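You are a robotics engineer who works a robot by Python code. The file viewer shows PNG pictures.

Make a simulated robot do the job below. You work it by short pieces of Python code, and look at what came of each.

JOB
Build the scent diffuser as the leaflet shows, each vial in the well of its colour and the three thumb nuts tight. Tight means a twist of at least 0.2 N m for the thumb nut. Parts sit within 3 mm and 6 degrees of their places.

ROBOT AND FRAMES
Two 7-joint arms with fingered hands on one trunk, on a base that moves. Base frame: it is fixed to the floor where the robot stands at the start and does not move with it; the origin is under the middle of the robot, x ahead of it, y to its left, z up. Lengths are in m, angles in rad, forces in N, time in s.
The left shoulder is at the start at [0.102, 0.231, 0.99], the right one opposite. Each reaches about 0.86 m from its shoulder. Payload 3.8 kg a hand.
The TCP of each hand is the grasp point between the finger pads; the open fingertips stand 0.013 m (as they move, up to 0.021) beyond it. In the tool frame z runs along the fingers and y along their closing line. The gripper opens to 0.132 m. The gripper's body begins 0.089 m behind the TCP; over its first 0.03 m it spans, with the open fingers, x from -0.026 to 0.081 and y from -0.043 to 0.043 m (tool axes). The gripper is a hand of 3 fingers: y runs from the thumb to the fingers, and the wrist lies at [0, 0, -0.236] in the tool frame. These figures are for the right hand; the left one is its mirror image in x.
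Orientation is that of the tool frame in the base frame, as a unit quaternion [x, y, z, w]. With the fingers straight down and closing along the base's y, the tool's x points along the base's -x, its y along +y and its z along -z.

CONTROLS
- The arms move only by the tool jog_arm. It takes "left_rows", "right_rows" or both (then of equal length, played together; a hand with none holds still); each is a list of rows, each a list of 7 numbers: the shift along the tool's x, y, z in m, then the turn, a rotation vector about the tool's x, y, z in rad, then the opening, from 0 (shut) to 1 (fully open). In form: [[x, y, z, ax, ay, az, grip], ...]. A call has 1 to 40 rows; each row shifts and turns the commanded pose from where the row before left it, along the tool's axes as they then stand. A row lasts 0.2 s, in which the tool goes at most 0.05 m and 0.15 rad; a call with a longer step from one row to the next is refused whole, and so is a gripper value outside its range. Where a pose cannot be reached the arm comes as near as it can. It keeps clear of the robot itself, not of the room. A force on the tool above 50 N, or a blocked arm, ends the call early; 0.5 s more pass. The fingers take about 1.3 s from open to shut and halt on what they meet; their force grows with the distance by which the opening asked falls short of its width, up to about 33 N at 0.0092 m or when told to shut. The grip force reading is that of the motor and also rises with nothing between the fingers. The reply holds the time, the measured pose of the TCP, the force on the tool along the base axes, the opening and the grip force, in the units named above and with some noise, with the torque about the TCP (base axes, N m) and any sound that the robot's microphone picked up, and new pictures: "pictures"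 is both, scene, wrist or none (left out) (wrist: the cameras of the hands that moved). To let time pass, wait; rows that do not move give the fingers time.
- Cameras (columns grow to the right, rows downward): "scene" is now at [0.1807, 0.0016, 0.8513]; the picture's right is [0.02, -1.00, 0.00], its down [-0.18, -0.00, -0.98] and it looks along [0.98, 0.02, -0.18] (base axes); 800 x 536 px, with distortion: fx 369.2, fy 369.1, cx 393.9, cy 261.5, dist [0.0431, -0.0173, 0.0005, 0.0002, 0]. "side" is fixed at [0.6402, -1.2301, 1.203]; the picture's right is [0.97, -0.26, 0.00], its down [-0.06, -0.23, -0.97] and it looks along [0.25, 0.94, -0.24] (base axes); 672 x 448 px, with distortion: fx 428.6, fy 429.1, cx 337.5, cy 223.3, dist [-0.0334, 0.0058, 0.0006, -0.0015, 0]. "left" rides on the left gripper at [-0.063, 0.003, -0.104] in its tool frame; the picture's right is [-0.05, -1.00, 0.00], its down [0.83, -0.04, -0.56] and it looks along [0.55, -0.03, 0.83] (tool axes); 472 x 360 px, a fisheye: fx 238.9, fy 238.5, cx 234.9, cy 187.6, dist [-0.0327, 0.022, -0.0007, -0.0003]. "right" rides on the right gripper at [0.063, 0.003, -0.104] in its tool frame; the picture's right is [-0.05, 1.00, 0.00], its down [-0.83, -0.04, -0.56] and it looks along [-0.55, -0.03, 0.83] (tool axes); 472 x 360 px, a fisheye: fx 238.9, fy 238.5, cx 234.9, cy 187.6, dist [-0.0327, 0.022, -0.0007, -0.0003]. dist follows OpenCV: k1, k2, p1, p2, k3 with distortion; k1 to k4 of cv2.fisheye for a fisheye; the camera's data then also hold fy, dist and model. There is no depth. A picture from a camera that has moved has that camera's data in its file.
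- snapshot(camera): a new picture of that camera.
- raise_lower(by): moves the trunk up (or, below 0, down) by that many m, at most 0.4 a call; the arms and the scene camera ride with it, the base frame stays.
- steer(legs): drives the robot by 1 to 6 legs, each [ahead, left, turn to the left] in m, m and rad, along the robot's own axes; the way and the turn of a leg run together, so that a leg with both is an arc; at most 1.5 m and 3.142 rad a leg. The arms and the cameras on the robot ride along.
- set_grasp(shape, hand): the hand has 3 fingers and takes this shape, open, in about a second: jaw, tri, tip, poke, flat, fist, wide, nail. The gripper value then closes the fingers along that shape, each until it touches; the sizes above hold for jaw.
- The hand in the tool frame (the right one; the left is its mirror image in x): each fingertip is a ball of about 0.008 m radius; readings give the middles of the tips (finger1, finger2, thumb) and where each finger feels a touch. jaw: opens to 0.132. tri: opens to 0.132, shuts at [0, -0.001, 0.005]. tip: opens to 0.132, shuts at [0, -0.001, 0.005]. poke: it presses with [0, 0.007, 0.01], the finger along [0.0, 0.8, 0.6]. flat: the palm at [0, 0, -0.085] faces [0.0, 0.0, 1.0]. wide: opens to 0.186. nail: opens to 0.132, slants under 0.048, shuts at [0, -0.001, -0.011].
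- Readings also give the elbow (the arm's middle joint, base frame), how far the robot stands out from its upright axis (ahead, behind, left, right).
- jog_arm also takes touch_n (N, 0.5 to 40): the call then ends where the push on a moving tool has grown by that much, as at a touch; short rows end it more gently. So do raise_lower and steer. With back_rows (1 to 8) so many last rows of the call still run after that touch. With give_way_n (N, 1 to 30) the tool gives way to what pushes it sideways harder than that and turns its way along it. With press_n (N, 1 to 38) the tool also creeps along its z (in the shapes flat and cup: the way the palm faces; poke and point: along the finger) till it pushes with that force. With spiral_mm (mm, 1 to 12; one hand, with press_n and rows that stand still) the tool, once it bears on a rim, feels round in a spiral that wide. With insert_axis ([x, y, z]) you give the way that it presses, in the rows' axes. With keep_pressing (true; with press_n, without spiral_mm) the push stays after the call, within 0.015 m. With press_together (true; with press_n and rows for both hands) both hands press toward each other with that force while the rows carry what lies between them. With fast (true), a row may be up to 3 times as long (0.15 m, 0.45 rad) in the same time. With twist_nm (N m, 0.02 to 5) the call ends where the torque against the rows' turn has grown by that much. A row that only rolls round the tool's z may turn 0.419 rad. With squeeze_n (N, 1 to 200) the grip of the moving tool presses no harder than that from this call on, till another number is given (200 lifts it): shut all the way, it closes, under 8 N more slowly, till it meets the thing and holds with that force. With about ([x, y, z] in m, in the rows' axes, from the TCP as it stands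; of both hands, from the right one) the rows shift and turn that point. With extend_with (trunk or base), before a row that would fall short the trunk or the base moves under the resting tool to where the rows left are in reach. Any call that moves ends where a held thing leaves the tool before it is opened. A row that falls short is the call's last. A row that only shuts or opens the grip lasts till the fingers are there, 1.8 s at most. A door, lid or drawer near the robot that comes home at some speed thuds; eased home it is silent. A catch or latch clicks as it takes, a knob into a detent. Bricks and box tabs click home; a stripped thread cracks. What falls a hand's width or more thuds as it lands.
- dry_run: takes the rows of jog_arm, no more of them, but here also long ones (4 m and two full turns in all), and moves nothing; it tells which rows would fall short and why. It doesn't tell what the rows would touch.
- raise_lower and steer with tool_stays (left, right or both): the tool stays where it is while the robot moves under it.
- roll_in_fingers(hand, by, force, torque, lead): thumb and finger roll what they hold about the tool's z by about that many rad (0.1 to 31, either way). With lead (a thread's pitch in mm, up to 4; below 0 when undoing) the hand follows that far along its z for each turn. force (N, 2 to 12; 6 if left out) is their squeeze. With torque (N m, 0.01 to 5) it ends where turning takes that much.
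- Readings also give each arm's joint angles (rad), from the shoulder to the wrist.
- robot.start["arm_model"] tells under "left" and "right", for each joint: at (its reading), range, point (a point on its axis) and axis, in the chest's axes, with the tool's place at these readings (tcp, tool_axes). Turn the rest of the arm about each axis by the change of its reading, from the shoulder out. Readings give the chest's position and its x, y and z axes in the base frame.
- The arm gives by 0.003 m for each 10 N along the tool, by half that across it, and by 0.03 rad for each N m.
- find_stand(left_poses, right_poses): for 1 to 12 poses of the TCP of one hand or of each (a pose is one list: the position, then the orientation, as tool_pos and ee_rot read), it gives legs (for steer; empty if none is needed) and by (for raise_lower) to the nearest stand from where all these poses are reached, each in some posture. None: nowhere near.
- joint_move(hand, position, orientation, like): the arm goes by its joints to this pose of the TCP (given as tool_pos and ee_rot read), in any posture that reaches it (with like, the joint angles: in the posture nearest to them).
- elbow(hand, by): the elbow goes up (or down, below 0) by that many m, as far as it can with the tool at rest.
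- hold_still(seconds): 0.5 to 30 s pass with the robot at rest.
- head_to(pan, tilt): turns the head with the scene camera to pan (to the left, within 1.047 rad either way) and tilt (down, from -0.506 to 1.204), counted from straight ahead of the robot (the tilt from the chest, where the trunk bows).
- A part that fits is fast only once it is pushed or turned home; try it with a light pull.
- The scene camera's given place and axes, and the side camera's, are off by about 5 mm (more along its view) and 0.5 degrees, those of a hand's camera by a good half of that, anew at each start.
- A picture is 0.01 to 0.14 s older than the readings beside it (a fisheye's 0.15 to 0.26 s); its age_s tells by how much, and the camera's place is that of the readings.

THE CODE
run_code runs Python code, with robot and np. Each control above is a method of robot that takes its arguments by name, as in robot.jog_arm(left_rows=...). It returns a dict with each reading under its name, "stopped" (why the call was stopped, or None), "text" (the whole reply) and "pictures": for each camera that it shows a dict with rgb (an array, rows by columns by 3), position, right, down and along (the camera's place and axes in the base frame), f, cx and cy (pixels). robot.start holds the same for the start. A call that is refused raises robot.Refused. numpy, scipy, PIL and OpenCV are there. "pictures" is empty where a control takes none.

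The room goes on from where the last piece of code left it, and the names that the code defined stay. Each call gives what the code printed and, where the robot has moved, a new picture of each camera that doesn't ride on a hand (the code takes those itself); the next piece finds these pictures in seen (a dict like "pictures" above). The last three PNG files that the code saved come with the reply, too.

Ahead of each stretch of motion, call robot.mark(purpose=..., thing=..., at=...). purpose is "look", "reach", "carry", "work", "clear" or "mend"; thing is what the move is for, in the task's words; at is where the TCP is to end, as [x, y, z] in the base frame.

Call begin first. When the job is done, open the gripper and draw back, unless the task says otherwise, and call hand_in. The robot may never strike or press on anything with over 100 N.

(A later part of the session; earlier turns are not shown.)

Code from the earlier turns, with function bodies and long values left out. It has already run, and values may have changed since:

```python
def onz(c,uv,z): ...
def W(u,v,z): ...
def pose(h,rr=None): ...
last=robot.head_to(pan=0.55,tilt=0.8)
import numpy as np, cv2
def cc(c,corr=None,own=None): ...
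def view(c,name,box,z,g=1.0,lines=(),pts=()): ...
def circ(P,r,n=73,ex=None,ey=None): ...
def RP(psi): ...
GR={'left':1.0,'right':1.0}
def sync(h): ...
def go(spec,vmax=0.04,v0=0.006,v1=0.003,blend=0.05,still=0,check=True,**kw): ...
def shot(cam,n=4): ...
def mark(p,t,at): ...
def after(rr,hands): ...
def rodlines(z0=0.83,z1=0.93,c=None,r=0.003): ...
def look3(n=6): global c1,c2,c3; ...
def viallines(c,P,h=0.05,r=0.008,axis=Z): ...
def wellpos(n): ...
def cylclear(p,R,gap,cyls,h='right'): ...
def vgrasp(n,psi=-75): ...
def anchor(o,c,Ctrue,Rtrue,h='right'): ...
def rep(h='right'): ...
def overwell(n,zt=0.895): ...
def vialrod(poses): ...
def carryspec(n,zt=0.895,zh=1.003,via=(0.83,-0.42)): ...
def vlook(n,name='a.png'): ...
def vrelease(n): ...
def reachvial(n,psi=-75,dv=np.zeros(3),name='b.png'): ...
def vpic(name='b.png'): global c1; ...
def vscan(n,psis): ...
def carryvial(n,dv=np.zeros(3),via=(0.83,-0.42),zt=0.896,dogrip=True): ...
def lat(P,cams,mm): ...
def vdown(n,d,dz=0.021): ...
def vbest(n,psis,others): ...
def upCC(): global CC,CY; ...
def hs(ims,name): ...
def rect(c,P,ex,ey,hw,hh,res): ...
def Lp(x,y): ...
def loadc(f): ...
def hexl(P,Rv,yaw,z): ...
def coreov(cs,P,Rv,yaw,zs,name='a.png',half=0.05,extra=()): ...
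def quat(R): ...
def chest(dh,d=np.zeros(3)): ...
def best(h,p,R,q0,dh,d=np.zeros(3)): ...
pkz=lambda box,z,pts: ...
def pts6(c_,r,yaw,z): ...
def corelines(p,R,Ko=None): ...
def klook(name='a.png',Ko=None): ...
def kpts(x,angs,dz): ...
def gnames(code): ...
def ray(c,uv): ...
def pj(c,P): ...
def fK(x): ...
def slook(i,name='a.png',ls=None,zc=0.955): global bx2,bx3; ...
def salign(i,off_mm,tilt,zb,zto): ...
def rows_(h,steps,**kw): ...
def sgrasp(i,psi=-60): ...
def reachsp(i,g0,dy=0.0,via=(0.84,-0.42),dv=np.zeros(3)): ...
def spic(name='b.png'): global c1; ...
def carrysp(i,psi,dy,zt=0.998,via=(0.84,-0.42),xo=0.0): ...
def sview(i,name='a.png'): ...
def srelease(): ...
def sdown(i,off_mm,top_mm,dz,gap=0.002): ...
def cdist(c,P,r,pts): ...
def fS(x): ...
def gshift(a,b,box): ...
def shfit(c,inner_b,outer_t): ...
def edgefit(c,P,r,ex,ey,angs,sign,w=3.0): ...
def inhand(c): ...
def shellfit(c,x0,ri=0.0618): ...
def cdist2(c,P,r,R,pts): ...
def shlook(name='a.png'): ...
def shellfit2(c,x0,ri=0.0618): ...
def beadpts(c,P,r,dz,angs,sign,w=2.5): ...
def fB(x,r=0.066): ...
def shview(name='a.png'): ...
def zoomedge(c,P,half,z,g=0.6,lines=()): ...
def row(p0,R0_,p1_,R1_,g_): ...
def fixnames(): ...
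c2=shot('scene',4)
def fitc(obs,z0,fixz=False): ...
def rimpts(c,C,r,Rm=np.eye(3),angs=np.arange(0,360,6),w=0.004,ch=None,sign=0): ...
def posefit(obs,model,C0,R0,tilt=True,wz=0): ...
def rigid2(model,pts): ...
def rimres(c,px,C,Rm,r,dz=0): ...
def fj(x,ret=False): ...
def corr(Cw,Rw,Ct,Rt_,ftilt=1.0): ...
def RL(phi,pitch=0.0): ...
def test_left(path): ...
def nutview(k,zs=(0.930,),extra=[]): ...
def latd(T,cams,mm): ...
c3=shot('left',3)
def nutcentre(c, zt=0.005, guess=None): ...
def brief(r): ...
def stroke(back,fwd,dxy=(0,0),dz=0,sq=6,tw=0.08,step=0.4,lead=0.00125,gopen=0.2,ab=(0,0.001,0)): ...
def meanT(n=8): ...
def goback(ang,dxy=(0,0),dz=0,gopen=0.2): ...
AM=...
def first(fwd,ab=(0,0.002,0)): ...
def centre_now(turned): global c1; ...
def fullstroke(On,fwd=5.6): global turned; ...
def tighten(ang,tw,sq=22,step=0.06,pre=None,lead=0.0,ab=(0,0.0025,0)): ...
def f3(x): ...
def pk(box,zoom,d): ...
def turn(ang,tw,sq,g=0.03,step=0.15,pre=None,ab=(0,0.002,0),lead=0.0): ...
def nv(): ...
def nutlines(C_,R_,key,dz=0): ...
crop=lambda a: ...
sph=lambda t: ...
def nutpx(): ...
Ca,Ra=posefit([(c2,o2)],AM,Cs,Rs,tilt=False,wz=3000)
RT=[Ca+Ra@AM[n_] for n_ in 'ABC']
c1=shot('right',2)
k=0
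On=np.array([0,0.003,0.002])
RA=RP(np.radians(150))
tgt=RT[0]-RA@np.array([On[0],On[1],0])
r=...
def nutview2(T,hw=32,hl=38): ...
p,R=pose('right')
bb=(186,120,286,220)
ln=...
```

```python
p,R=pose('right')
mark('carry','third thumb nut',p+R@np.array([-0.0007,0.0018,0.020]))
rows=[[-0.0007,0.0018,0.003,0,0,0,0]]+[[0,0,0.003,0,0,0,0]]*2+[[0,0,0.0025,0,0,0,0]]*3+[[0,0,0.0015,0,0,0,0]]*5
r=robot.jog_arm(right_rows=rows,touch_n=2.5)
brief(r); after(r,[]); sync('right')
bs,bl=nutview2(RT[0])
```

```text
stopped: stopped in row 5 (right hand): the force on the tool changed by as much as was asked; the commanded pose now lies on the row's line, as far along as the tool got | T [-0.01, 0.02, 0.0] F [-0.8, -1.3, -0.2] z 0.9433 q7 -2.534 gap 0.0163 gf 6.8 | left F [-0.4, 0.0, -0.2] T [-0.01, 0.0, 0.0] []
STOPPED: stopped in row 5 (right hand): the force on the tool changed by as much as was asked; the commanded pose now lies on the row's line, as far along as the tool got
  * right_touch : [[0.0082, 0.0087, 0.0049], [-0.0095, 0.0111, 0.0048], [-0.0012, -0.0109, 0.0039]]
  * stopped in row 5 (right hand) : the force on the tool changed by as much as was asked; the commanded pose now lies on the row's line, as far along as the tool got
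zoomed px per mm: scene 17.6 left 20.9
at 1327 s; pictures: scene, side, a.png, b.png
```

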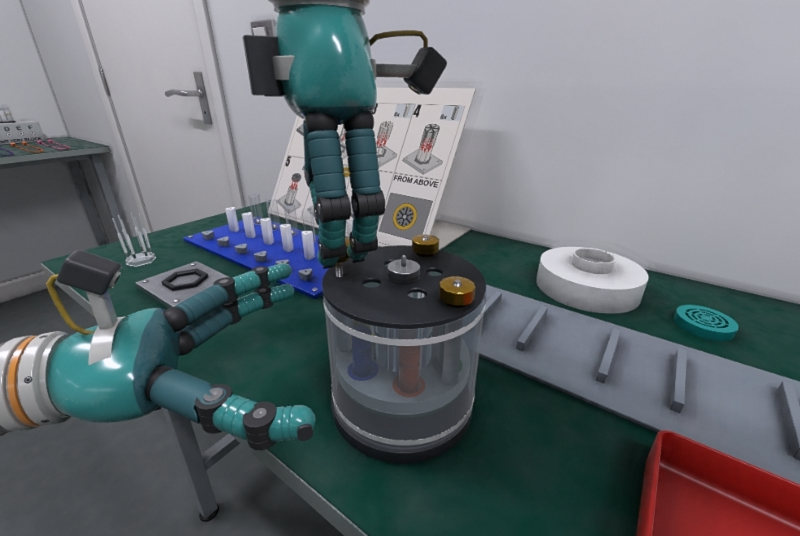

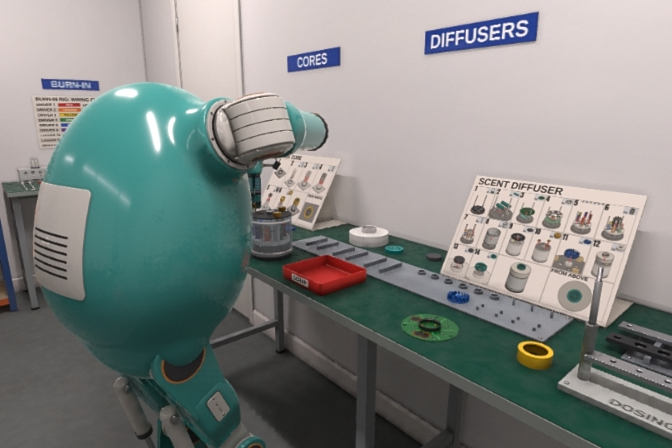

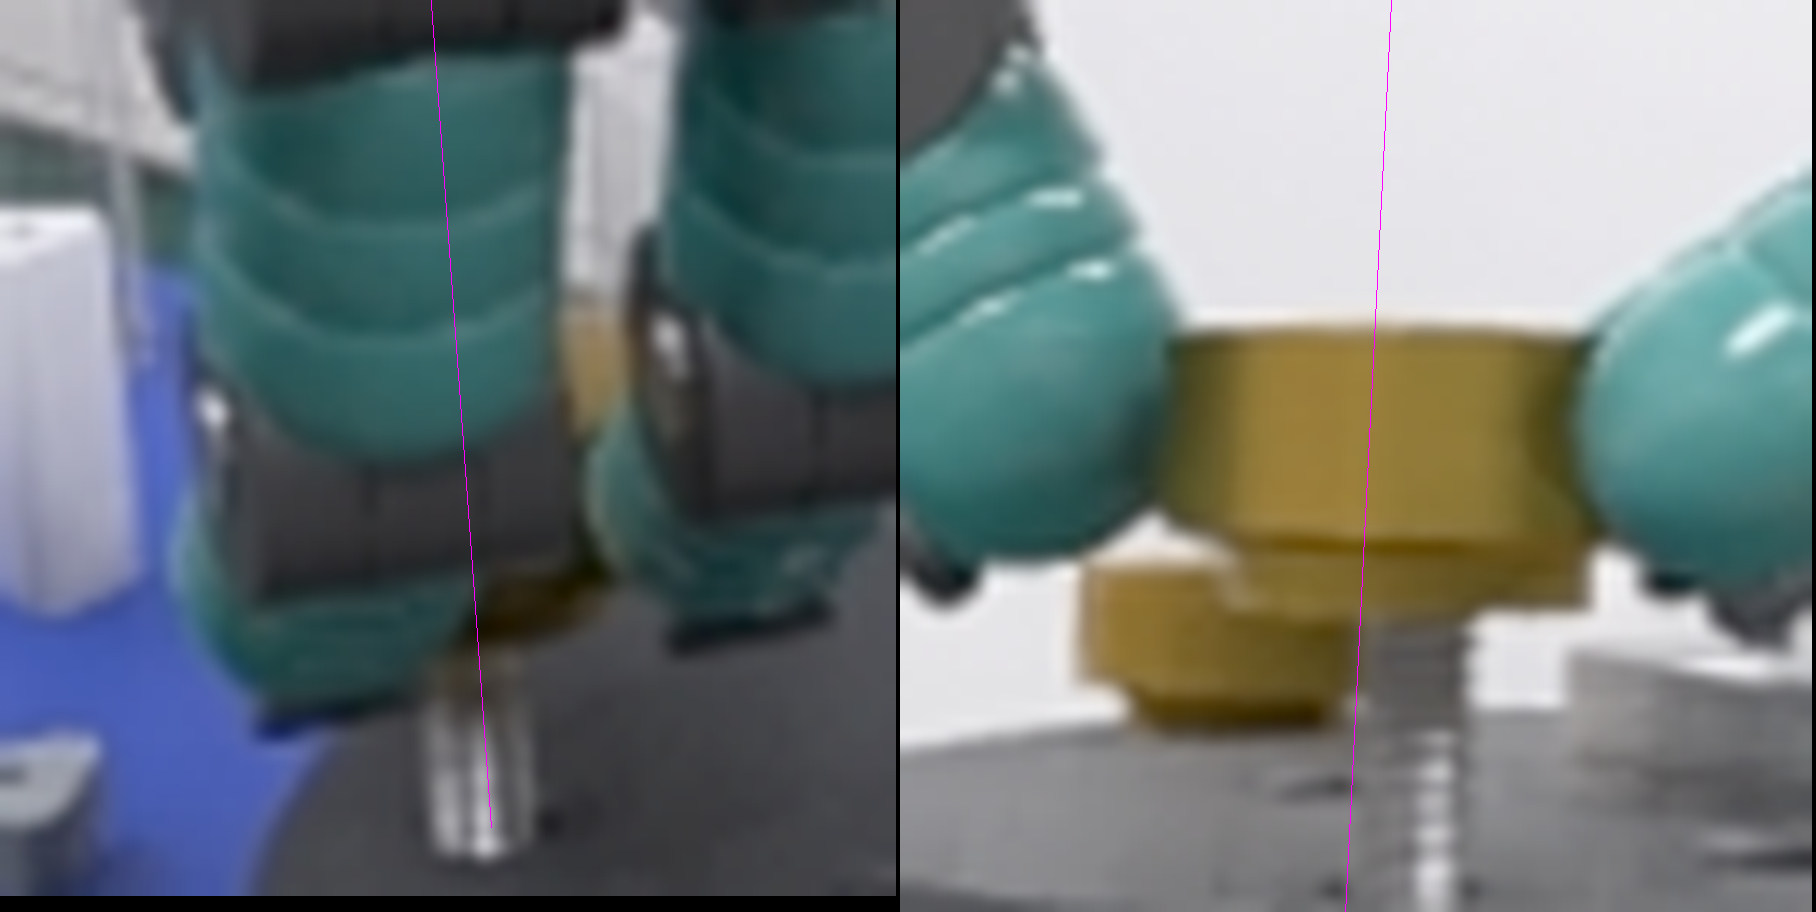

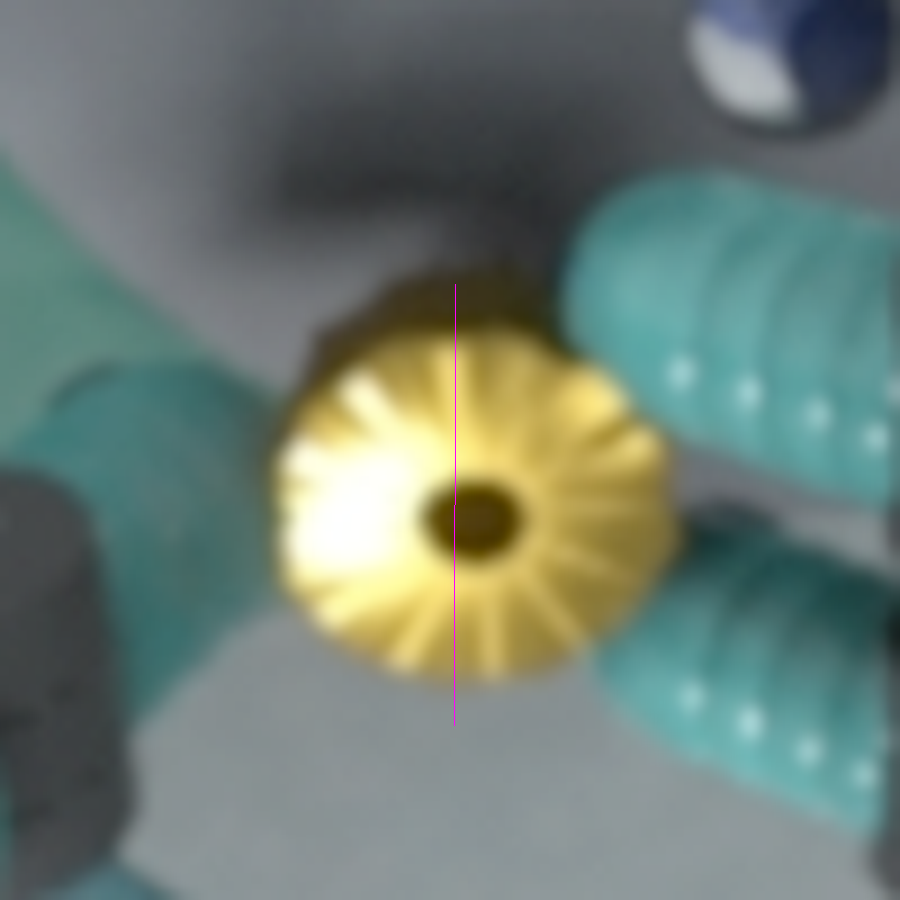

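```python
p,R=pose('right')
mark('carry','third thumb nut',p+R@np.array([0,0,0.010]))
rows=[[-0.0003,0.0003,0.002,0,0,0,0]]+[[0,0,0.002,0,0,0,0]]*3+[[0,0,0.0012,0,0,0,0]]*4
r=robot.jog_arm(right_rows=rows,touch_n=3)
brief(r); after(r,[]); sync('right')
bs,bl=nutview2(RT[0])
```

```text
stopped: stopped in row 8 (right hand): the force on the tool changed by as much as was asked; the commanded pose now lies on the row's line, as far along as the tool got | T [0.0, -0.02, -0.04] F [-0.6, 0.3, 1.5] z 0.9335 q7 -2.536 gap 0.0158 gf 6.7 | left F [-0.1, 0.1, 0.2] T [-0.03, 0.0, -0.01] []
STOPPED: stopped in row 8 (right hand): the force on the tool changed by as much as was asked; the commanded pose now lies on the row's line, as far along as the tool got
  * right_touch : [[0.009, 0.0091, 0.0056], [-0.0091, 0.0112, 0.0044], [-0.0011, -0.0111, 0.0043]]
  * stopped in row 8 (right hand) : the force on the tool changed by as much as was asked; the commanded pose now lies on the row's line, as far along as the tool got
zoomed px per mm: scene 17.6 left 20.9
at 1329 s; pictures: scene, side, a.png, b.png
```

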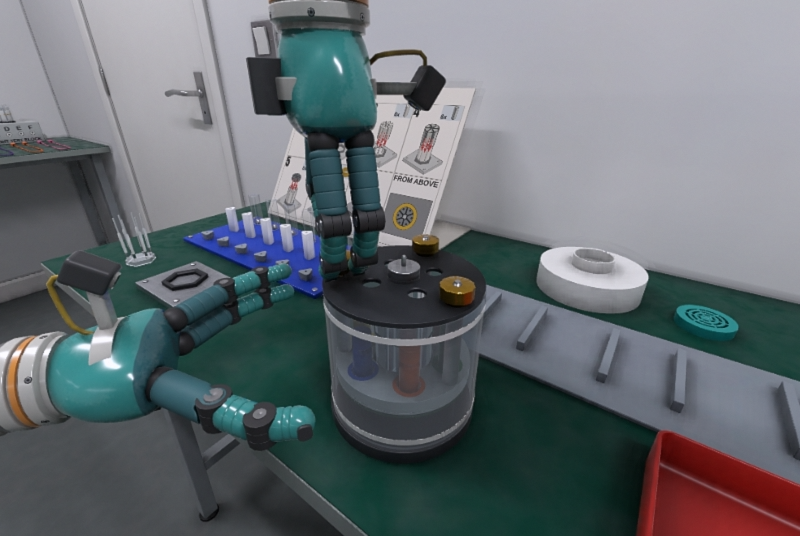

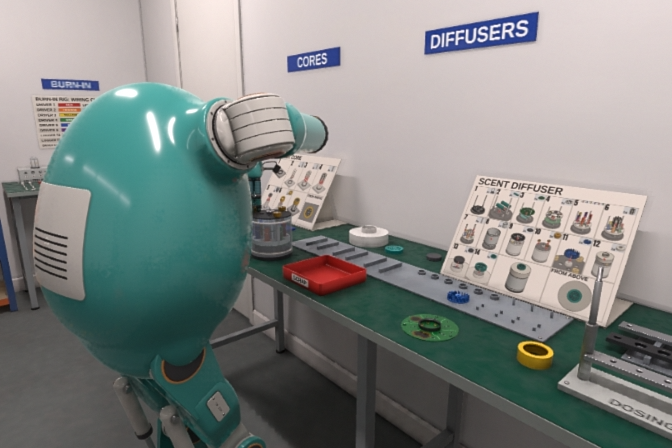

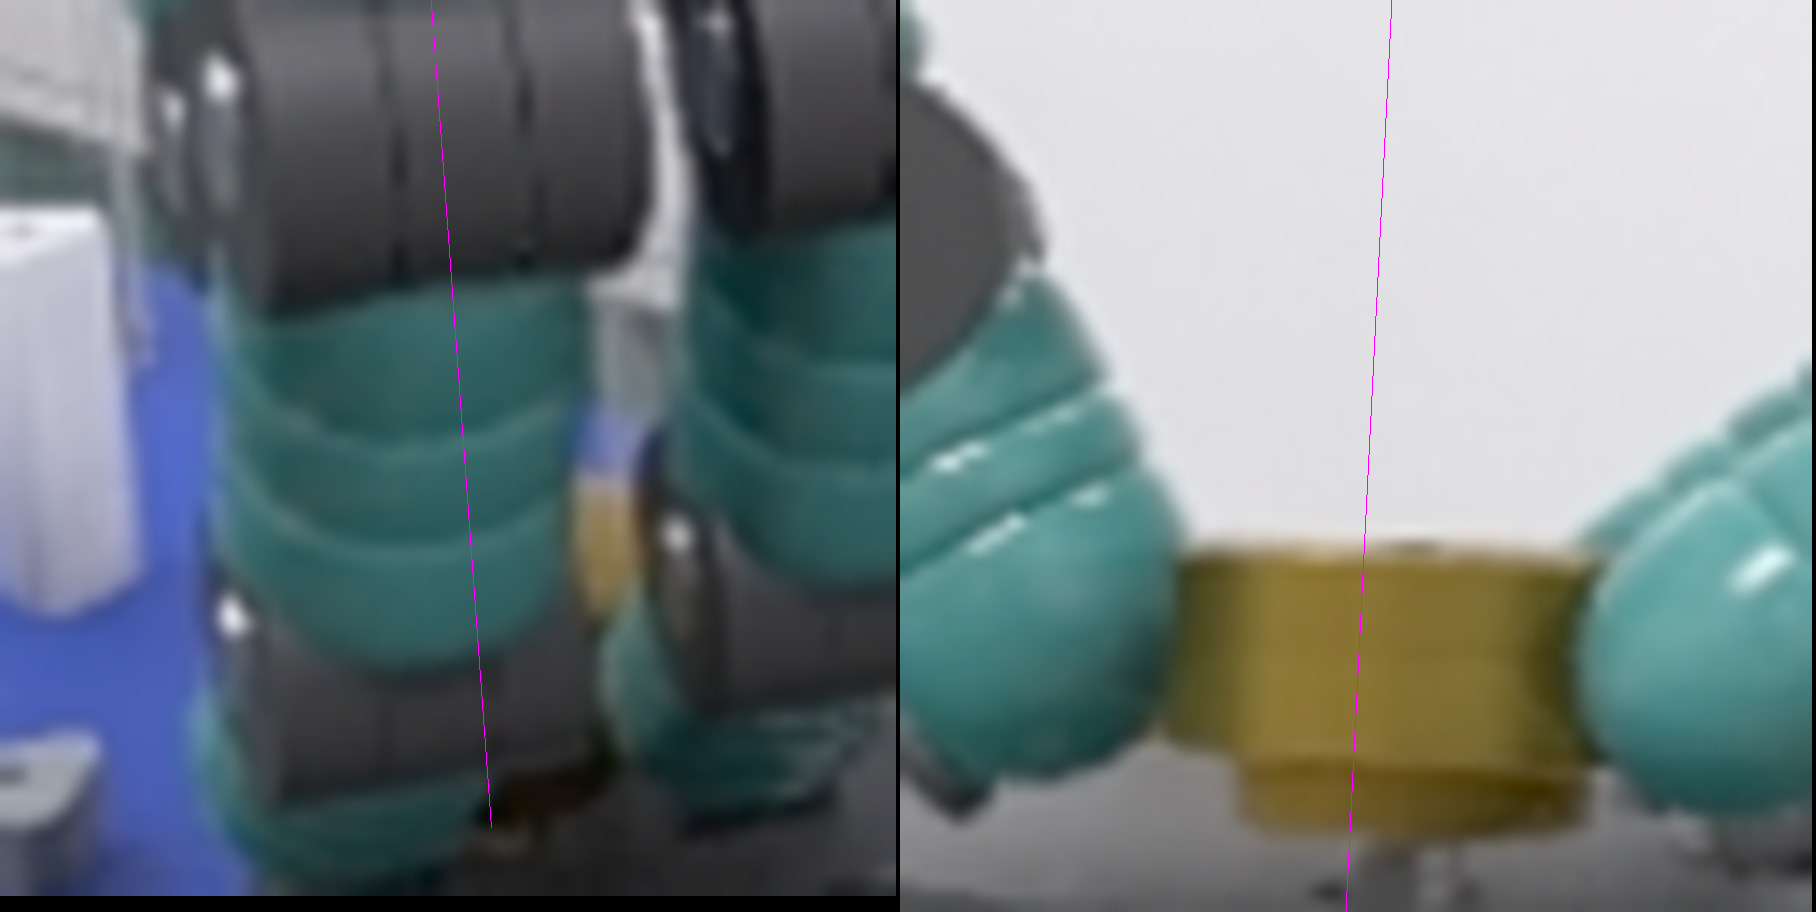

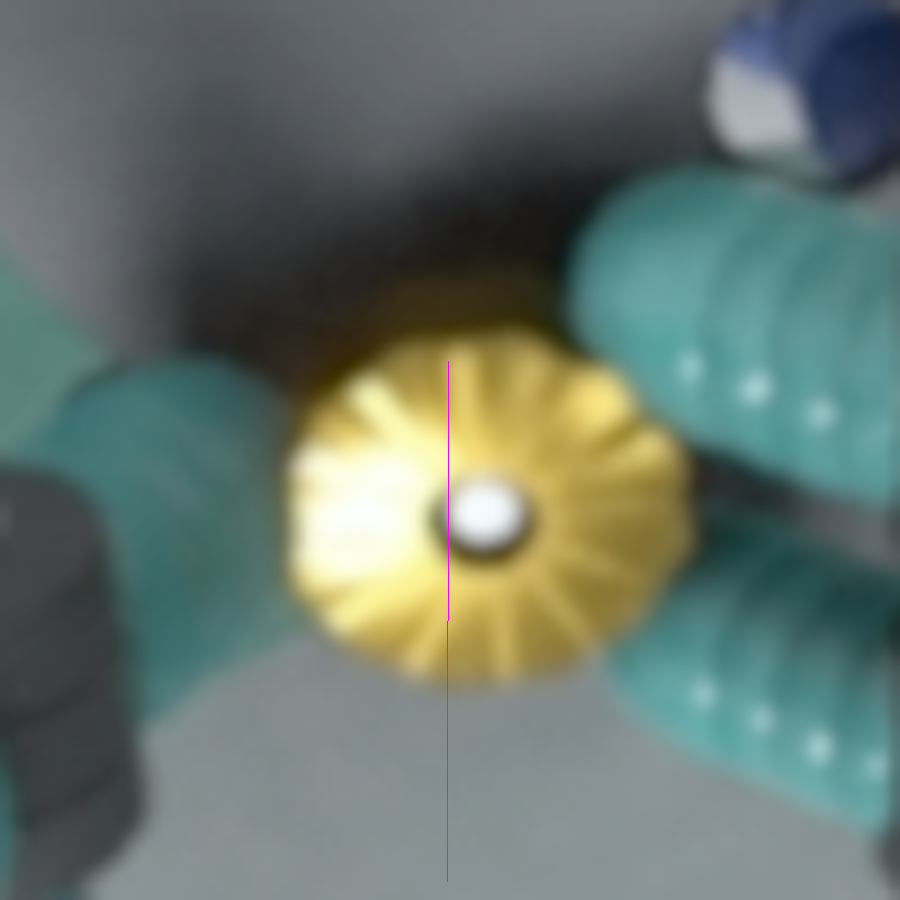

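```python
mark('work','third thumb nut',pose('right')[0]-[0,0,0.001])
q0=last['right_joint angles'][6]
r=first(5.3,ab=(-0.0005,0.0025,0))
turned=last['right_joint angles'][6]-q0; print(turned)
def nv2():
    look3()
    p,R=pose('right')
    a=view(c1,None,(186,125,286,225),7,0.8)
    q=pj(c3,RT[k]-[0,0,0.006])[0]; bb=(int(q[0])-45,max(0,int(q[1])-30),int(q[0])+45,max(0,int(q[1])-30)+60)
    b=view(c3,None,bb,12,0.7)
    hs([a,b],'a.png')
nv2()
```

```text
stopped: None | T [0.03, -0.01, 0.05] F [0.1, 0.9, 0.7] z 0.9311 q7 2.709 gap 0.0162 gf 5.8 | left F [0.0, -0.1, -0.5] T [-0.01, -0.01, -0.02] []
  * right_touch : [[0.0091, 0.0099, 0.0055], [-0.0065, 0.0121, 0.0054], [-0.0006, -0.0106, 0.0038]]
5.245
at 1333 s; pictures: scene, side, a.png
```

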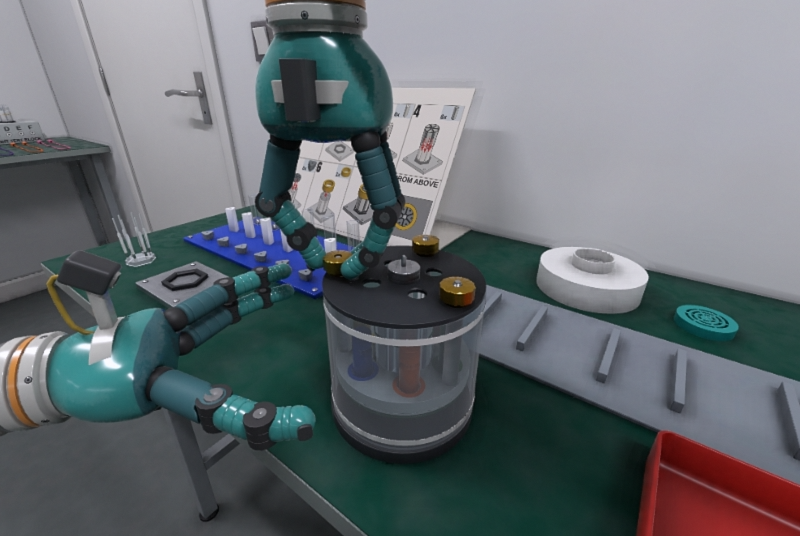

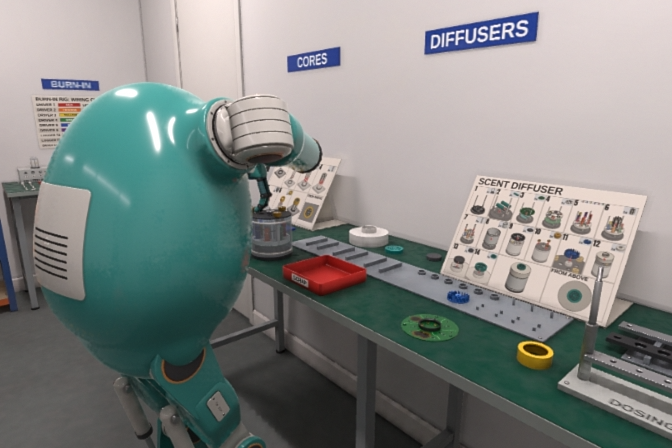

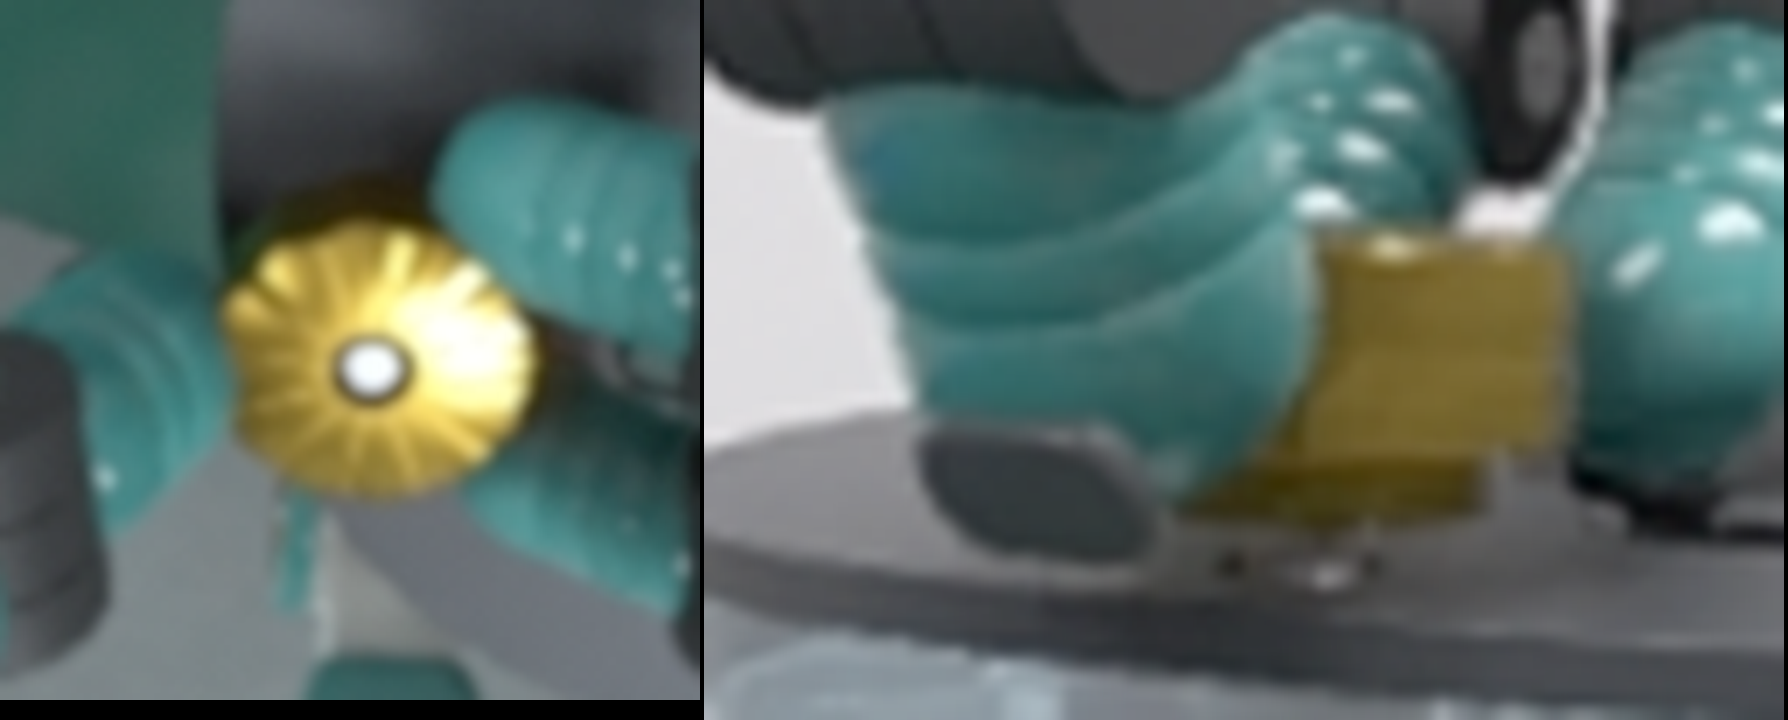

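```python
mark('work','third thumb nut',pose('right')[0]-[0,0,0.0005])
r=stroke(5.4,5.45,dz=-0.0006,sq=6,tw=0.10,gopen=0.19,ab=(-0.0003,0.0022,0))
nv2()
```

```text
stopped: None | T [0.02, -0.03, 0.02] F [0.9, 1.8, 0.8] z 0.9304 q7 2.752 gap 0.0148 gf 4.8 | left F [-0.8, 0.0, 0.0] T [-0.01, 0.0, -0.01] []
  * right_touch : [[0.0071, 0.0109, 0.0052], [-0.0071, 0.0102, 0.0055], [0.0015, -0.0096, 0.004]]
at 1341 s; pictures: scene, side, a.png
```

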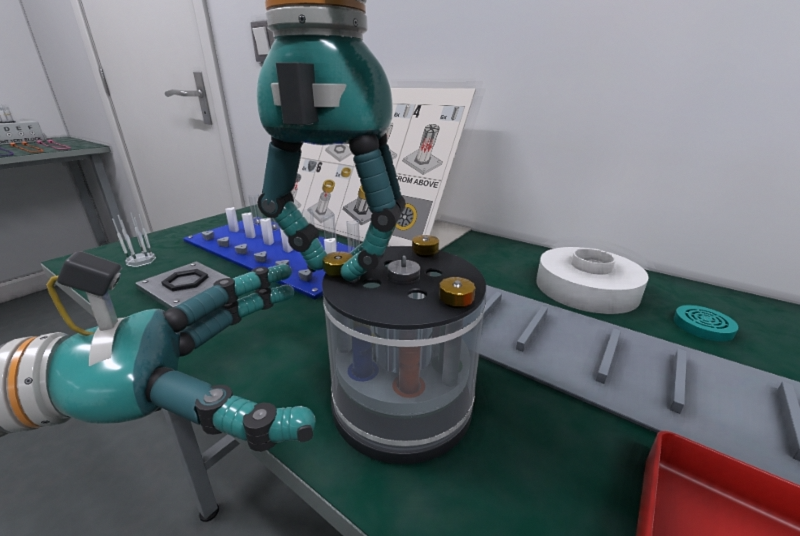

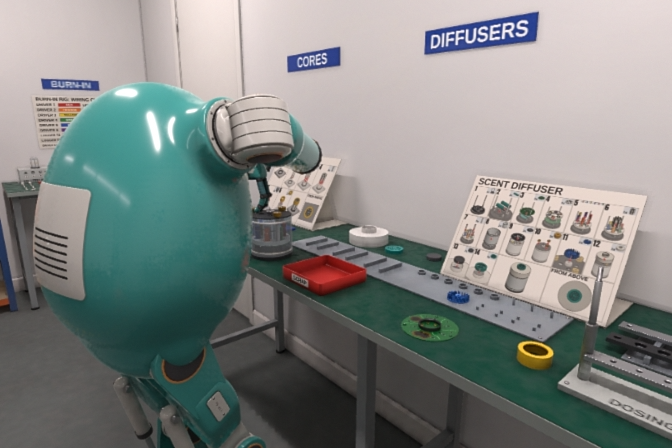

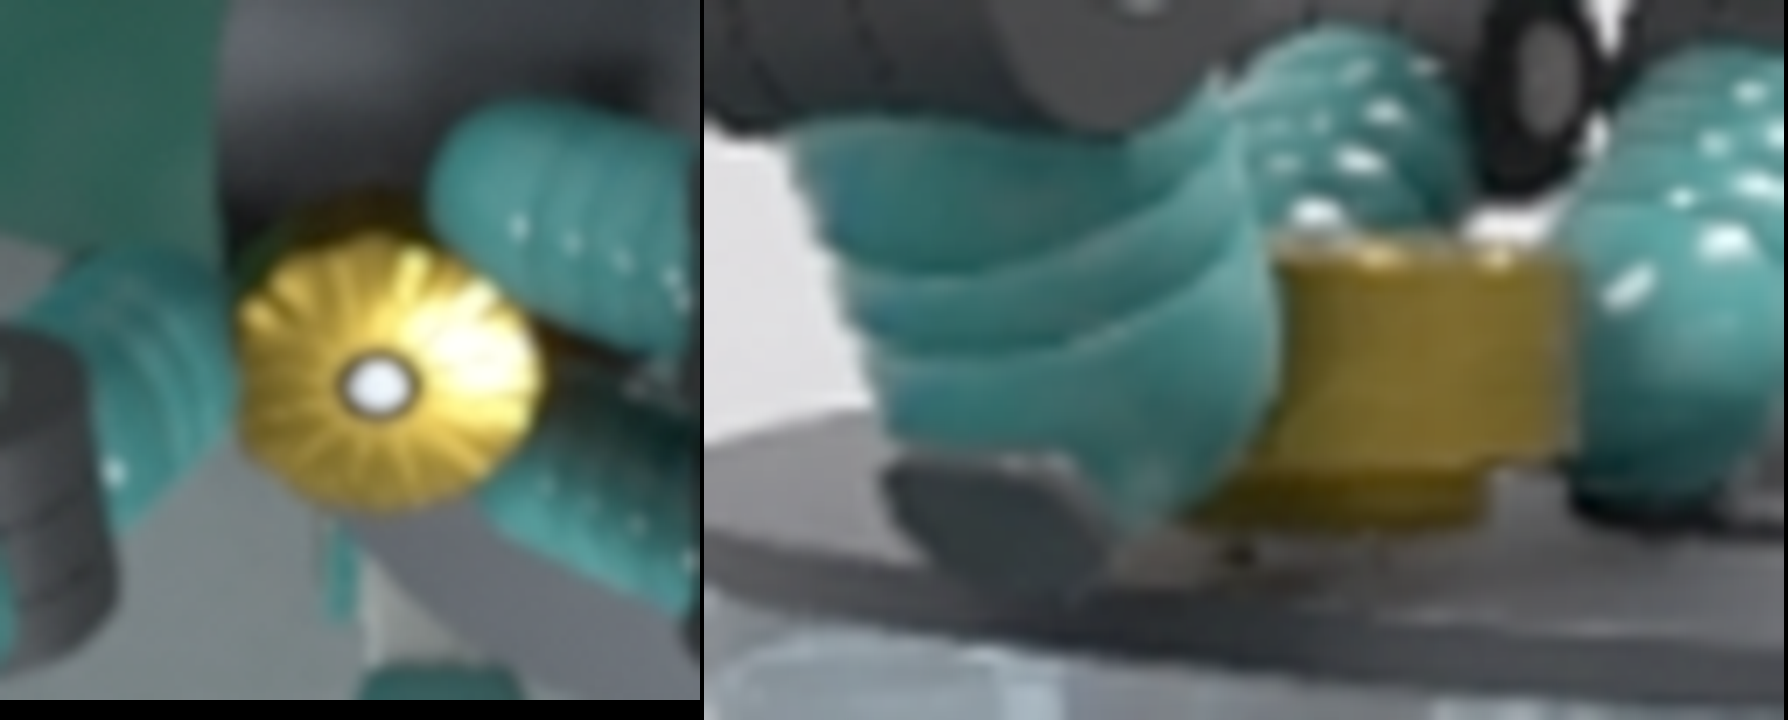

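```python
mark('work','third thumb nut',pose('right')[0])
r=stroke(5.45,5.45,dxy=(-0.0004,0.0005),dz=-0.0012,sq=6,tw=0.10,gopen=0.19,ab=(-0.0003,0.0022,0))
nv2()
```

```text
stopped: None | T [0.02, 0.01, 0.02] F [1.0, 3.7, 0.4] z 0.9303 q7 2.772 gap 0.0137 gf 6.2 | left F [1.2, 0.2, -0.4] T [-0.01, -0.01, 0.01] []
  * right_touch : [[0.0074, 0.0122, 0.0051], [-0.0086, 0.0104, 0.0056], [0.001, -0.0101, 0.0045]]
at 1349 s; pictures: scene, side, a.png
```

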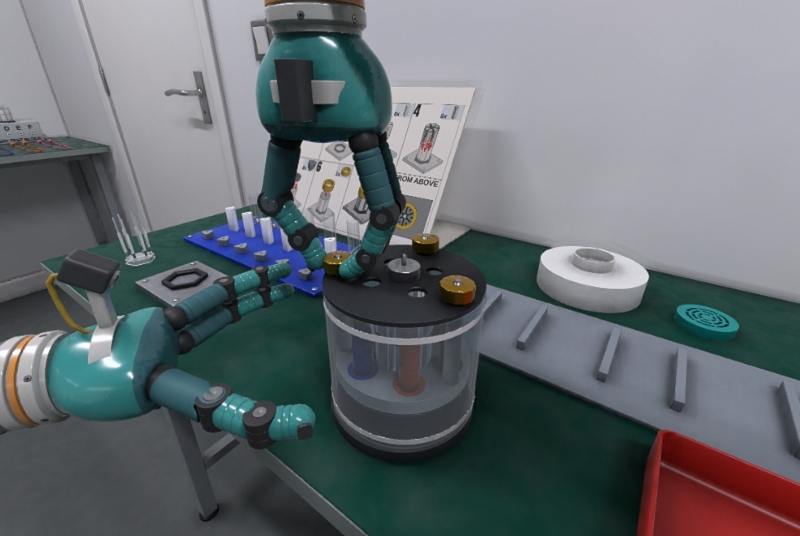

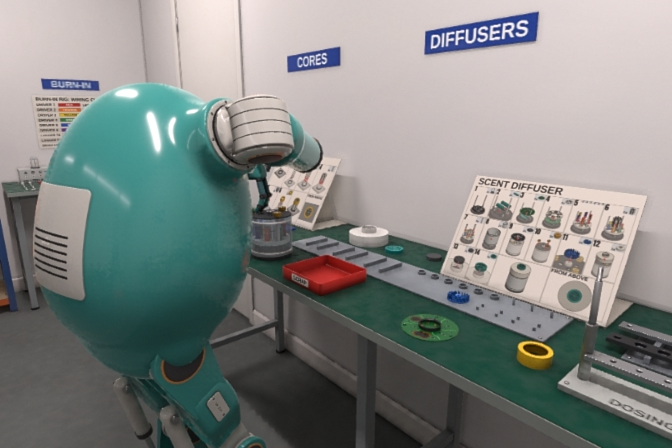

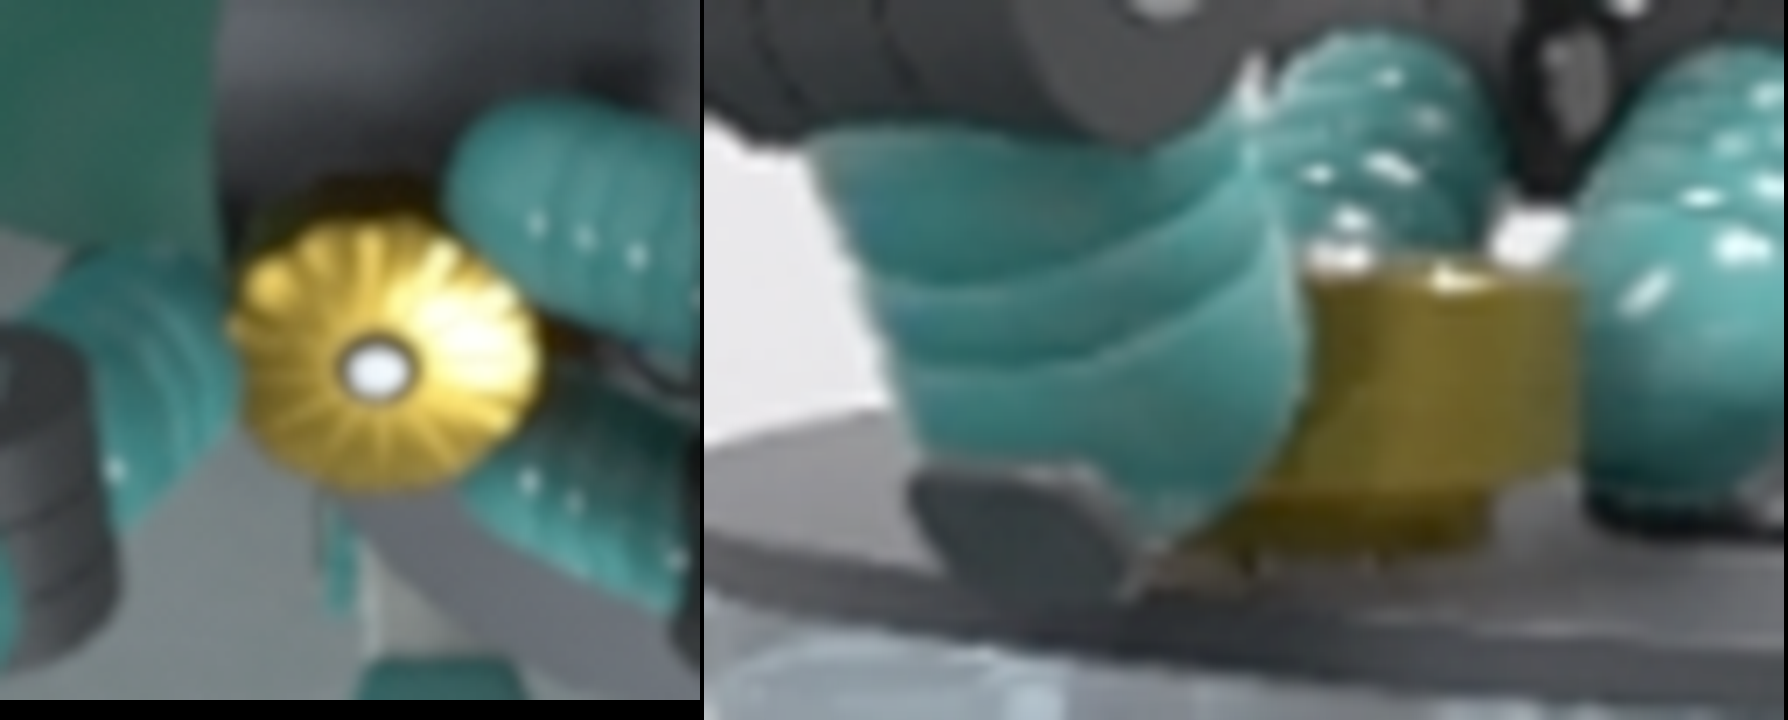

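```python
mark('work','third thumb nut',pose('right')[0])
r=stroke(5.5,5.5,dxy=(0.0017,-0.0002),dz=-0.0011,sq=6,tw=0.10,gopen=0.19,ab=(-0.0003,0.0022,0))
nv2()
```

```text
stopped: None | T [-0.01, 0.0, 0.05] F [-3.0, -1.3, -0.2] z 0.9305 q7 2.758 gap 0.0159 gf 6.2 | left F [-0.4, 0.8, 0.7] T [-0.01, -0.01, 0.0] []
  * right_touch : [[0.0067, 0.0103, 0.0056], [-0.0065, 0.0122, 0.0041], [0.0002, -0.0098, 0.0037]]
at 1357 s; pictures: scene, side, a.png
```

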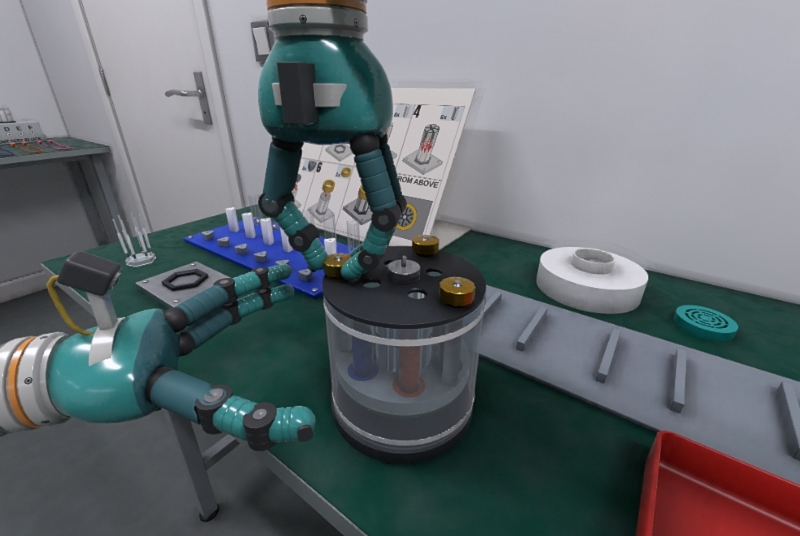

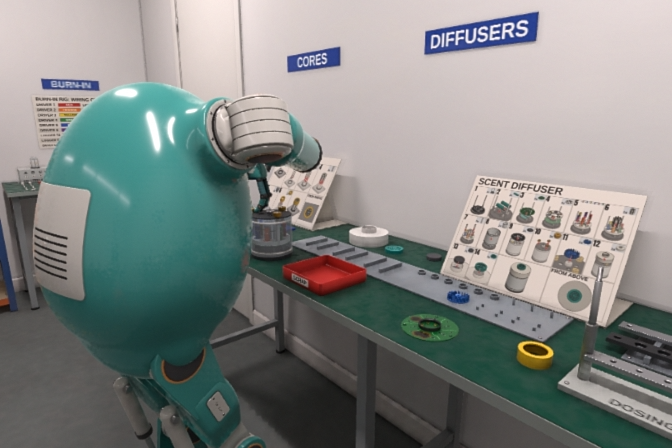

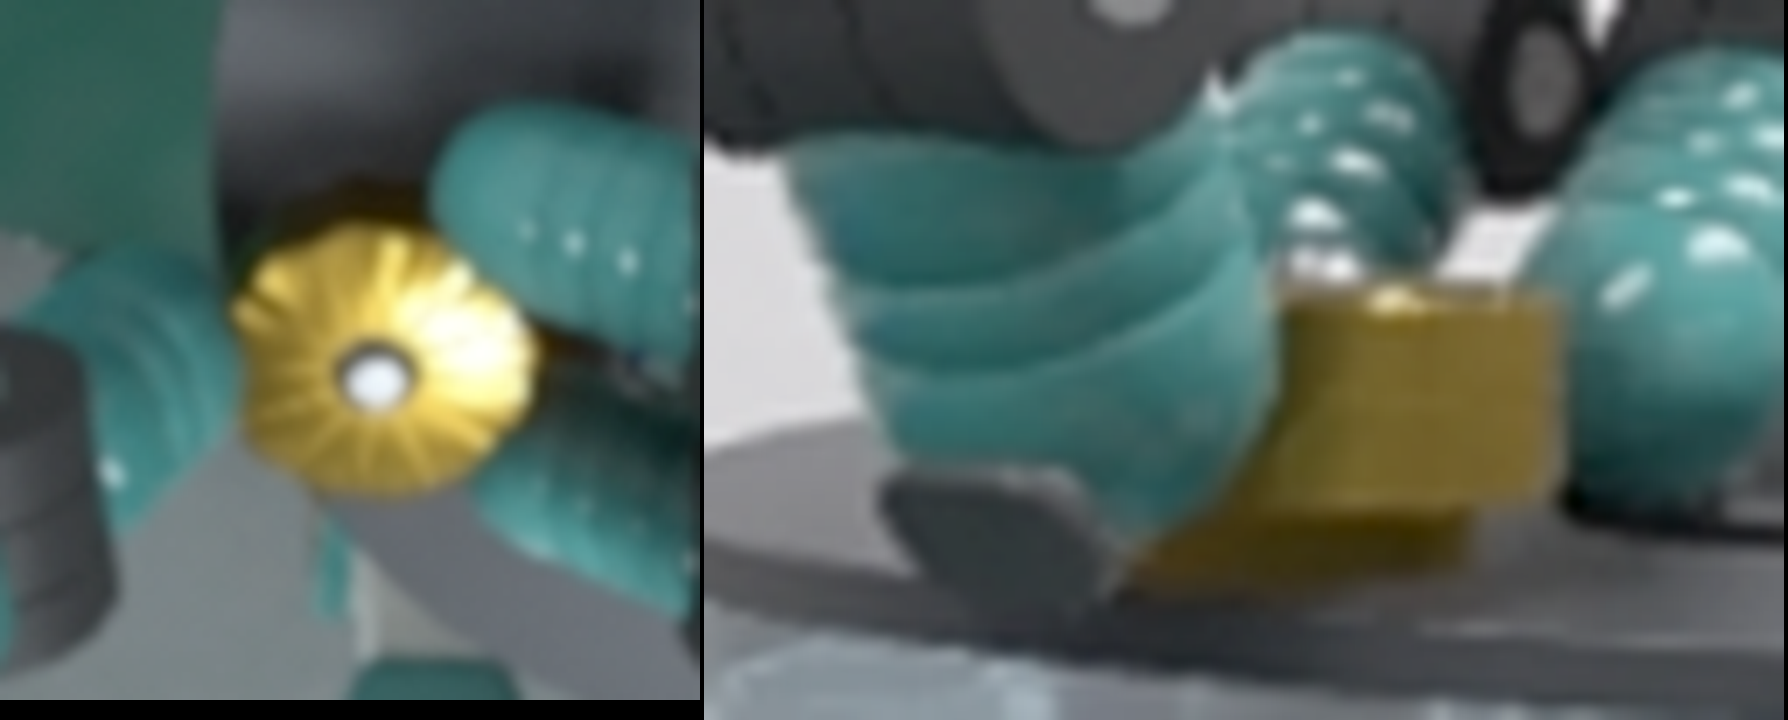

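```python
mark('work','third thumb nut',pose('right')[0])
# the shift is given in the tool axes before winding back; the offset wanted after it is added in the axes as they then stand
rows=[[0,0,0,0,0,0,0.19],[-0.0008,-0.0003,-0.0003,0,0,0,0.19]]+[[0,0,0,0,0,-0.4,0.19]]*9+[[0.0015,0.0005,0,0,0,-0.2,0.19],[0,0,0,0,0,0,0]]
r=robot.jog_arm(right_rows=rows,squeeze_n=12,about=[-0.0003,0.0022,0]); GR['right']=0.0
brief(r); after(r,[]); sync('right')
if abs(r['right_force'][2])<3 and r['right_finger_gap']>0.011:
    r=turn(2.2,0.14,12,g=0.0,step=0.16,ab=(-0.002,0.0015,0))
nv2()
```

```text
stopped: None | T [0.01, -0.01, 0.0] F [-0.2, -0.6, 0.6] z 0.9301 q7 -0.988 gap 0.0143 gf 9.1 | left F [0.3, 0.7, 0.2] T [0.02, 0.02, 0.0] []
  * right_touch : [[0.0071, 0.0087, 0.0056], [-0.007, 0.012, 0.0056], [0.0012, -0.011, 0.0036]]
stopped: None | T [0.0, 0.0, -0.01] F [-1.2, -3.1, 0.1] z 0.9286 q7 1.201 gap 0.0145 gf 11.8 | left F [-1.0, 0.2, 0.1] T [0.0, 0.02, 0.06] []
  * right_touch : [[0.0071, 0.0092, 0.0051], [-0.0074, 0.0124, 0.0041], [0.0008, -0.0103, 0.0039]]
turned 2.189 tips [[0.0114, 0.0126, 0.0054], [-0.0121, 0.016, 0.0057], [-0.0001, -0.0161, 0.0041]]
at 1364 s; pictures: scene, side, a.png
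```

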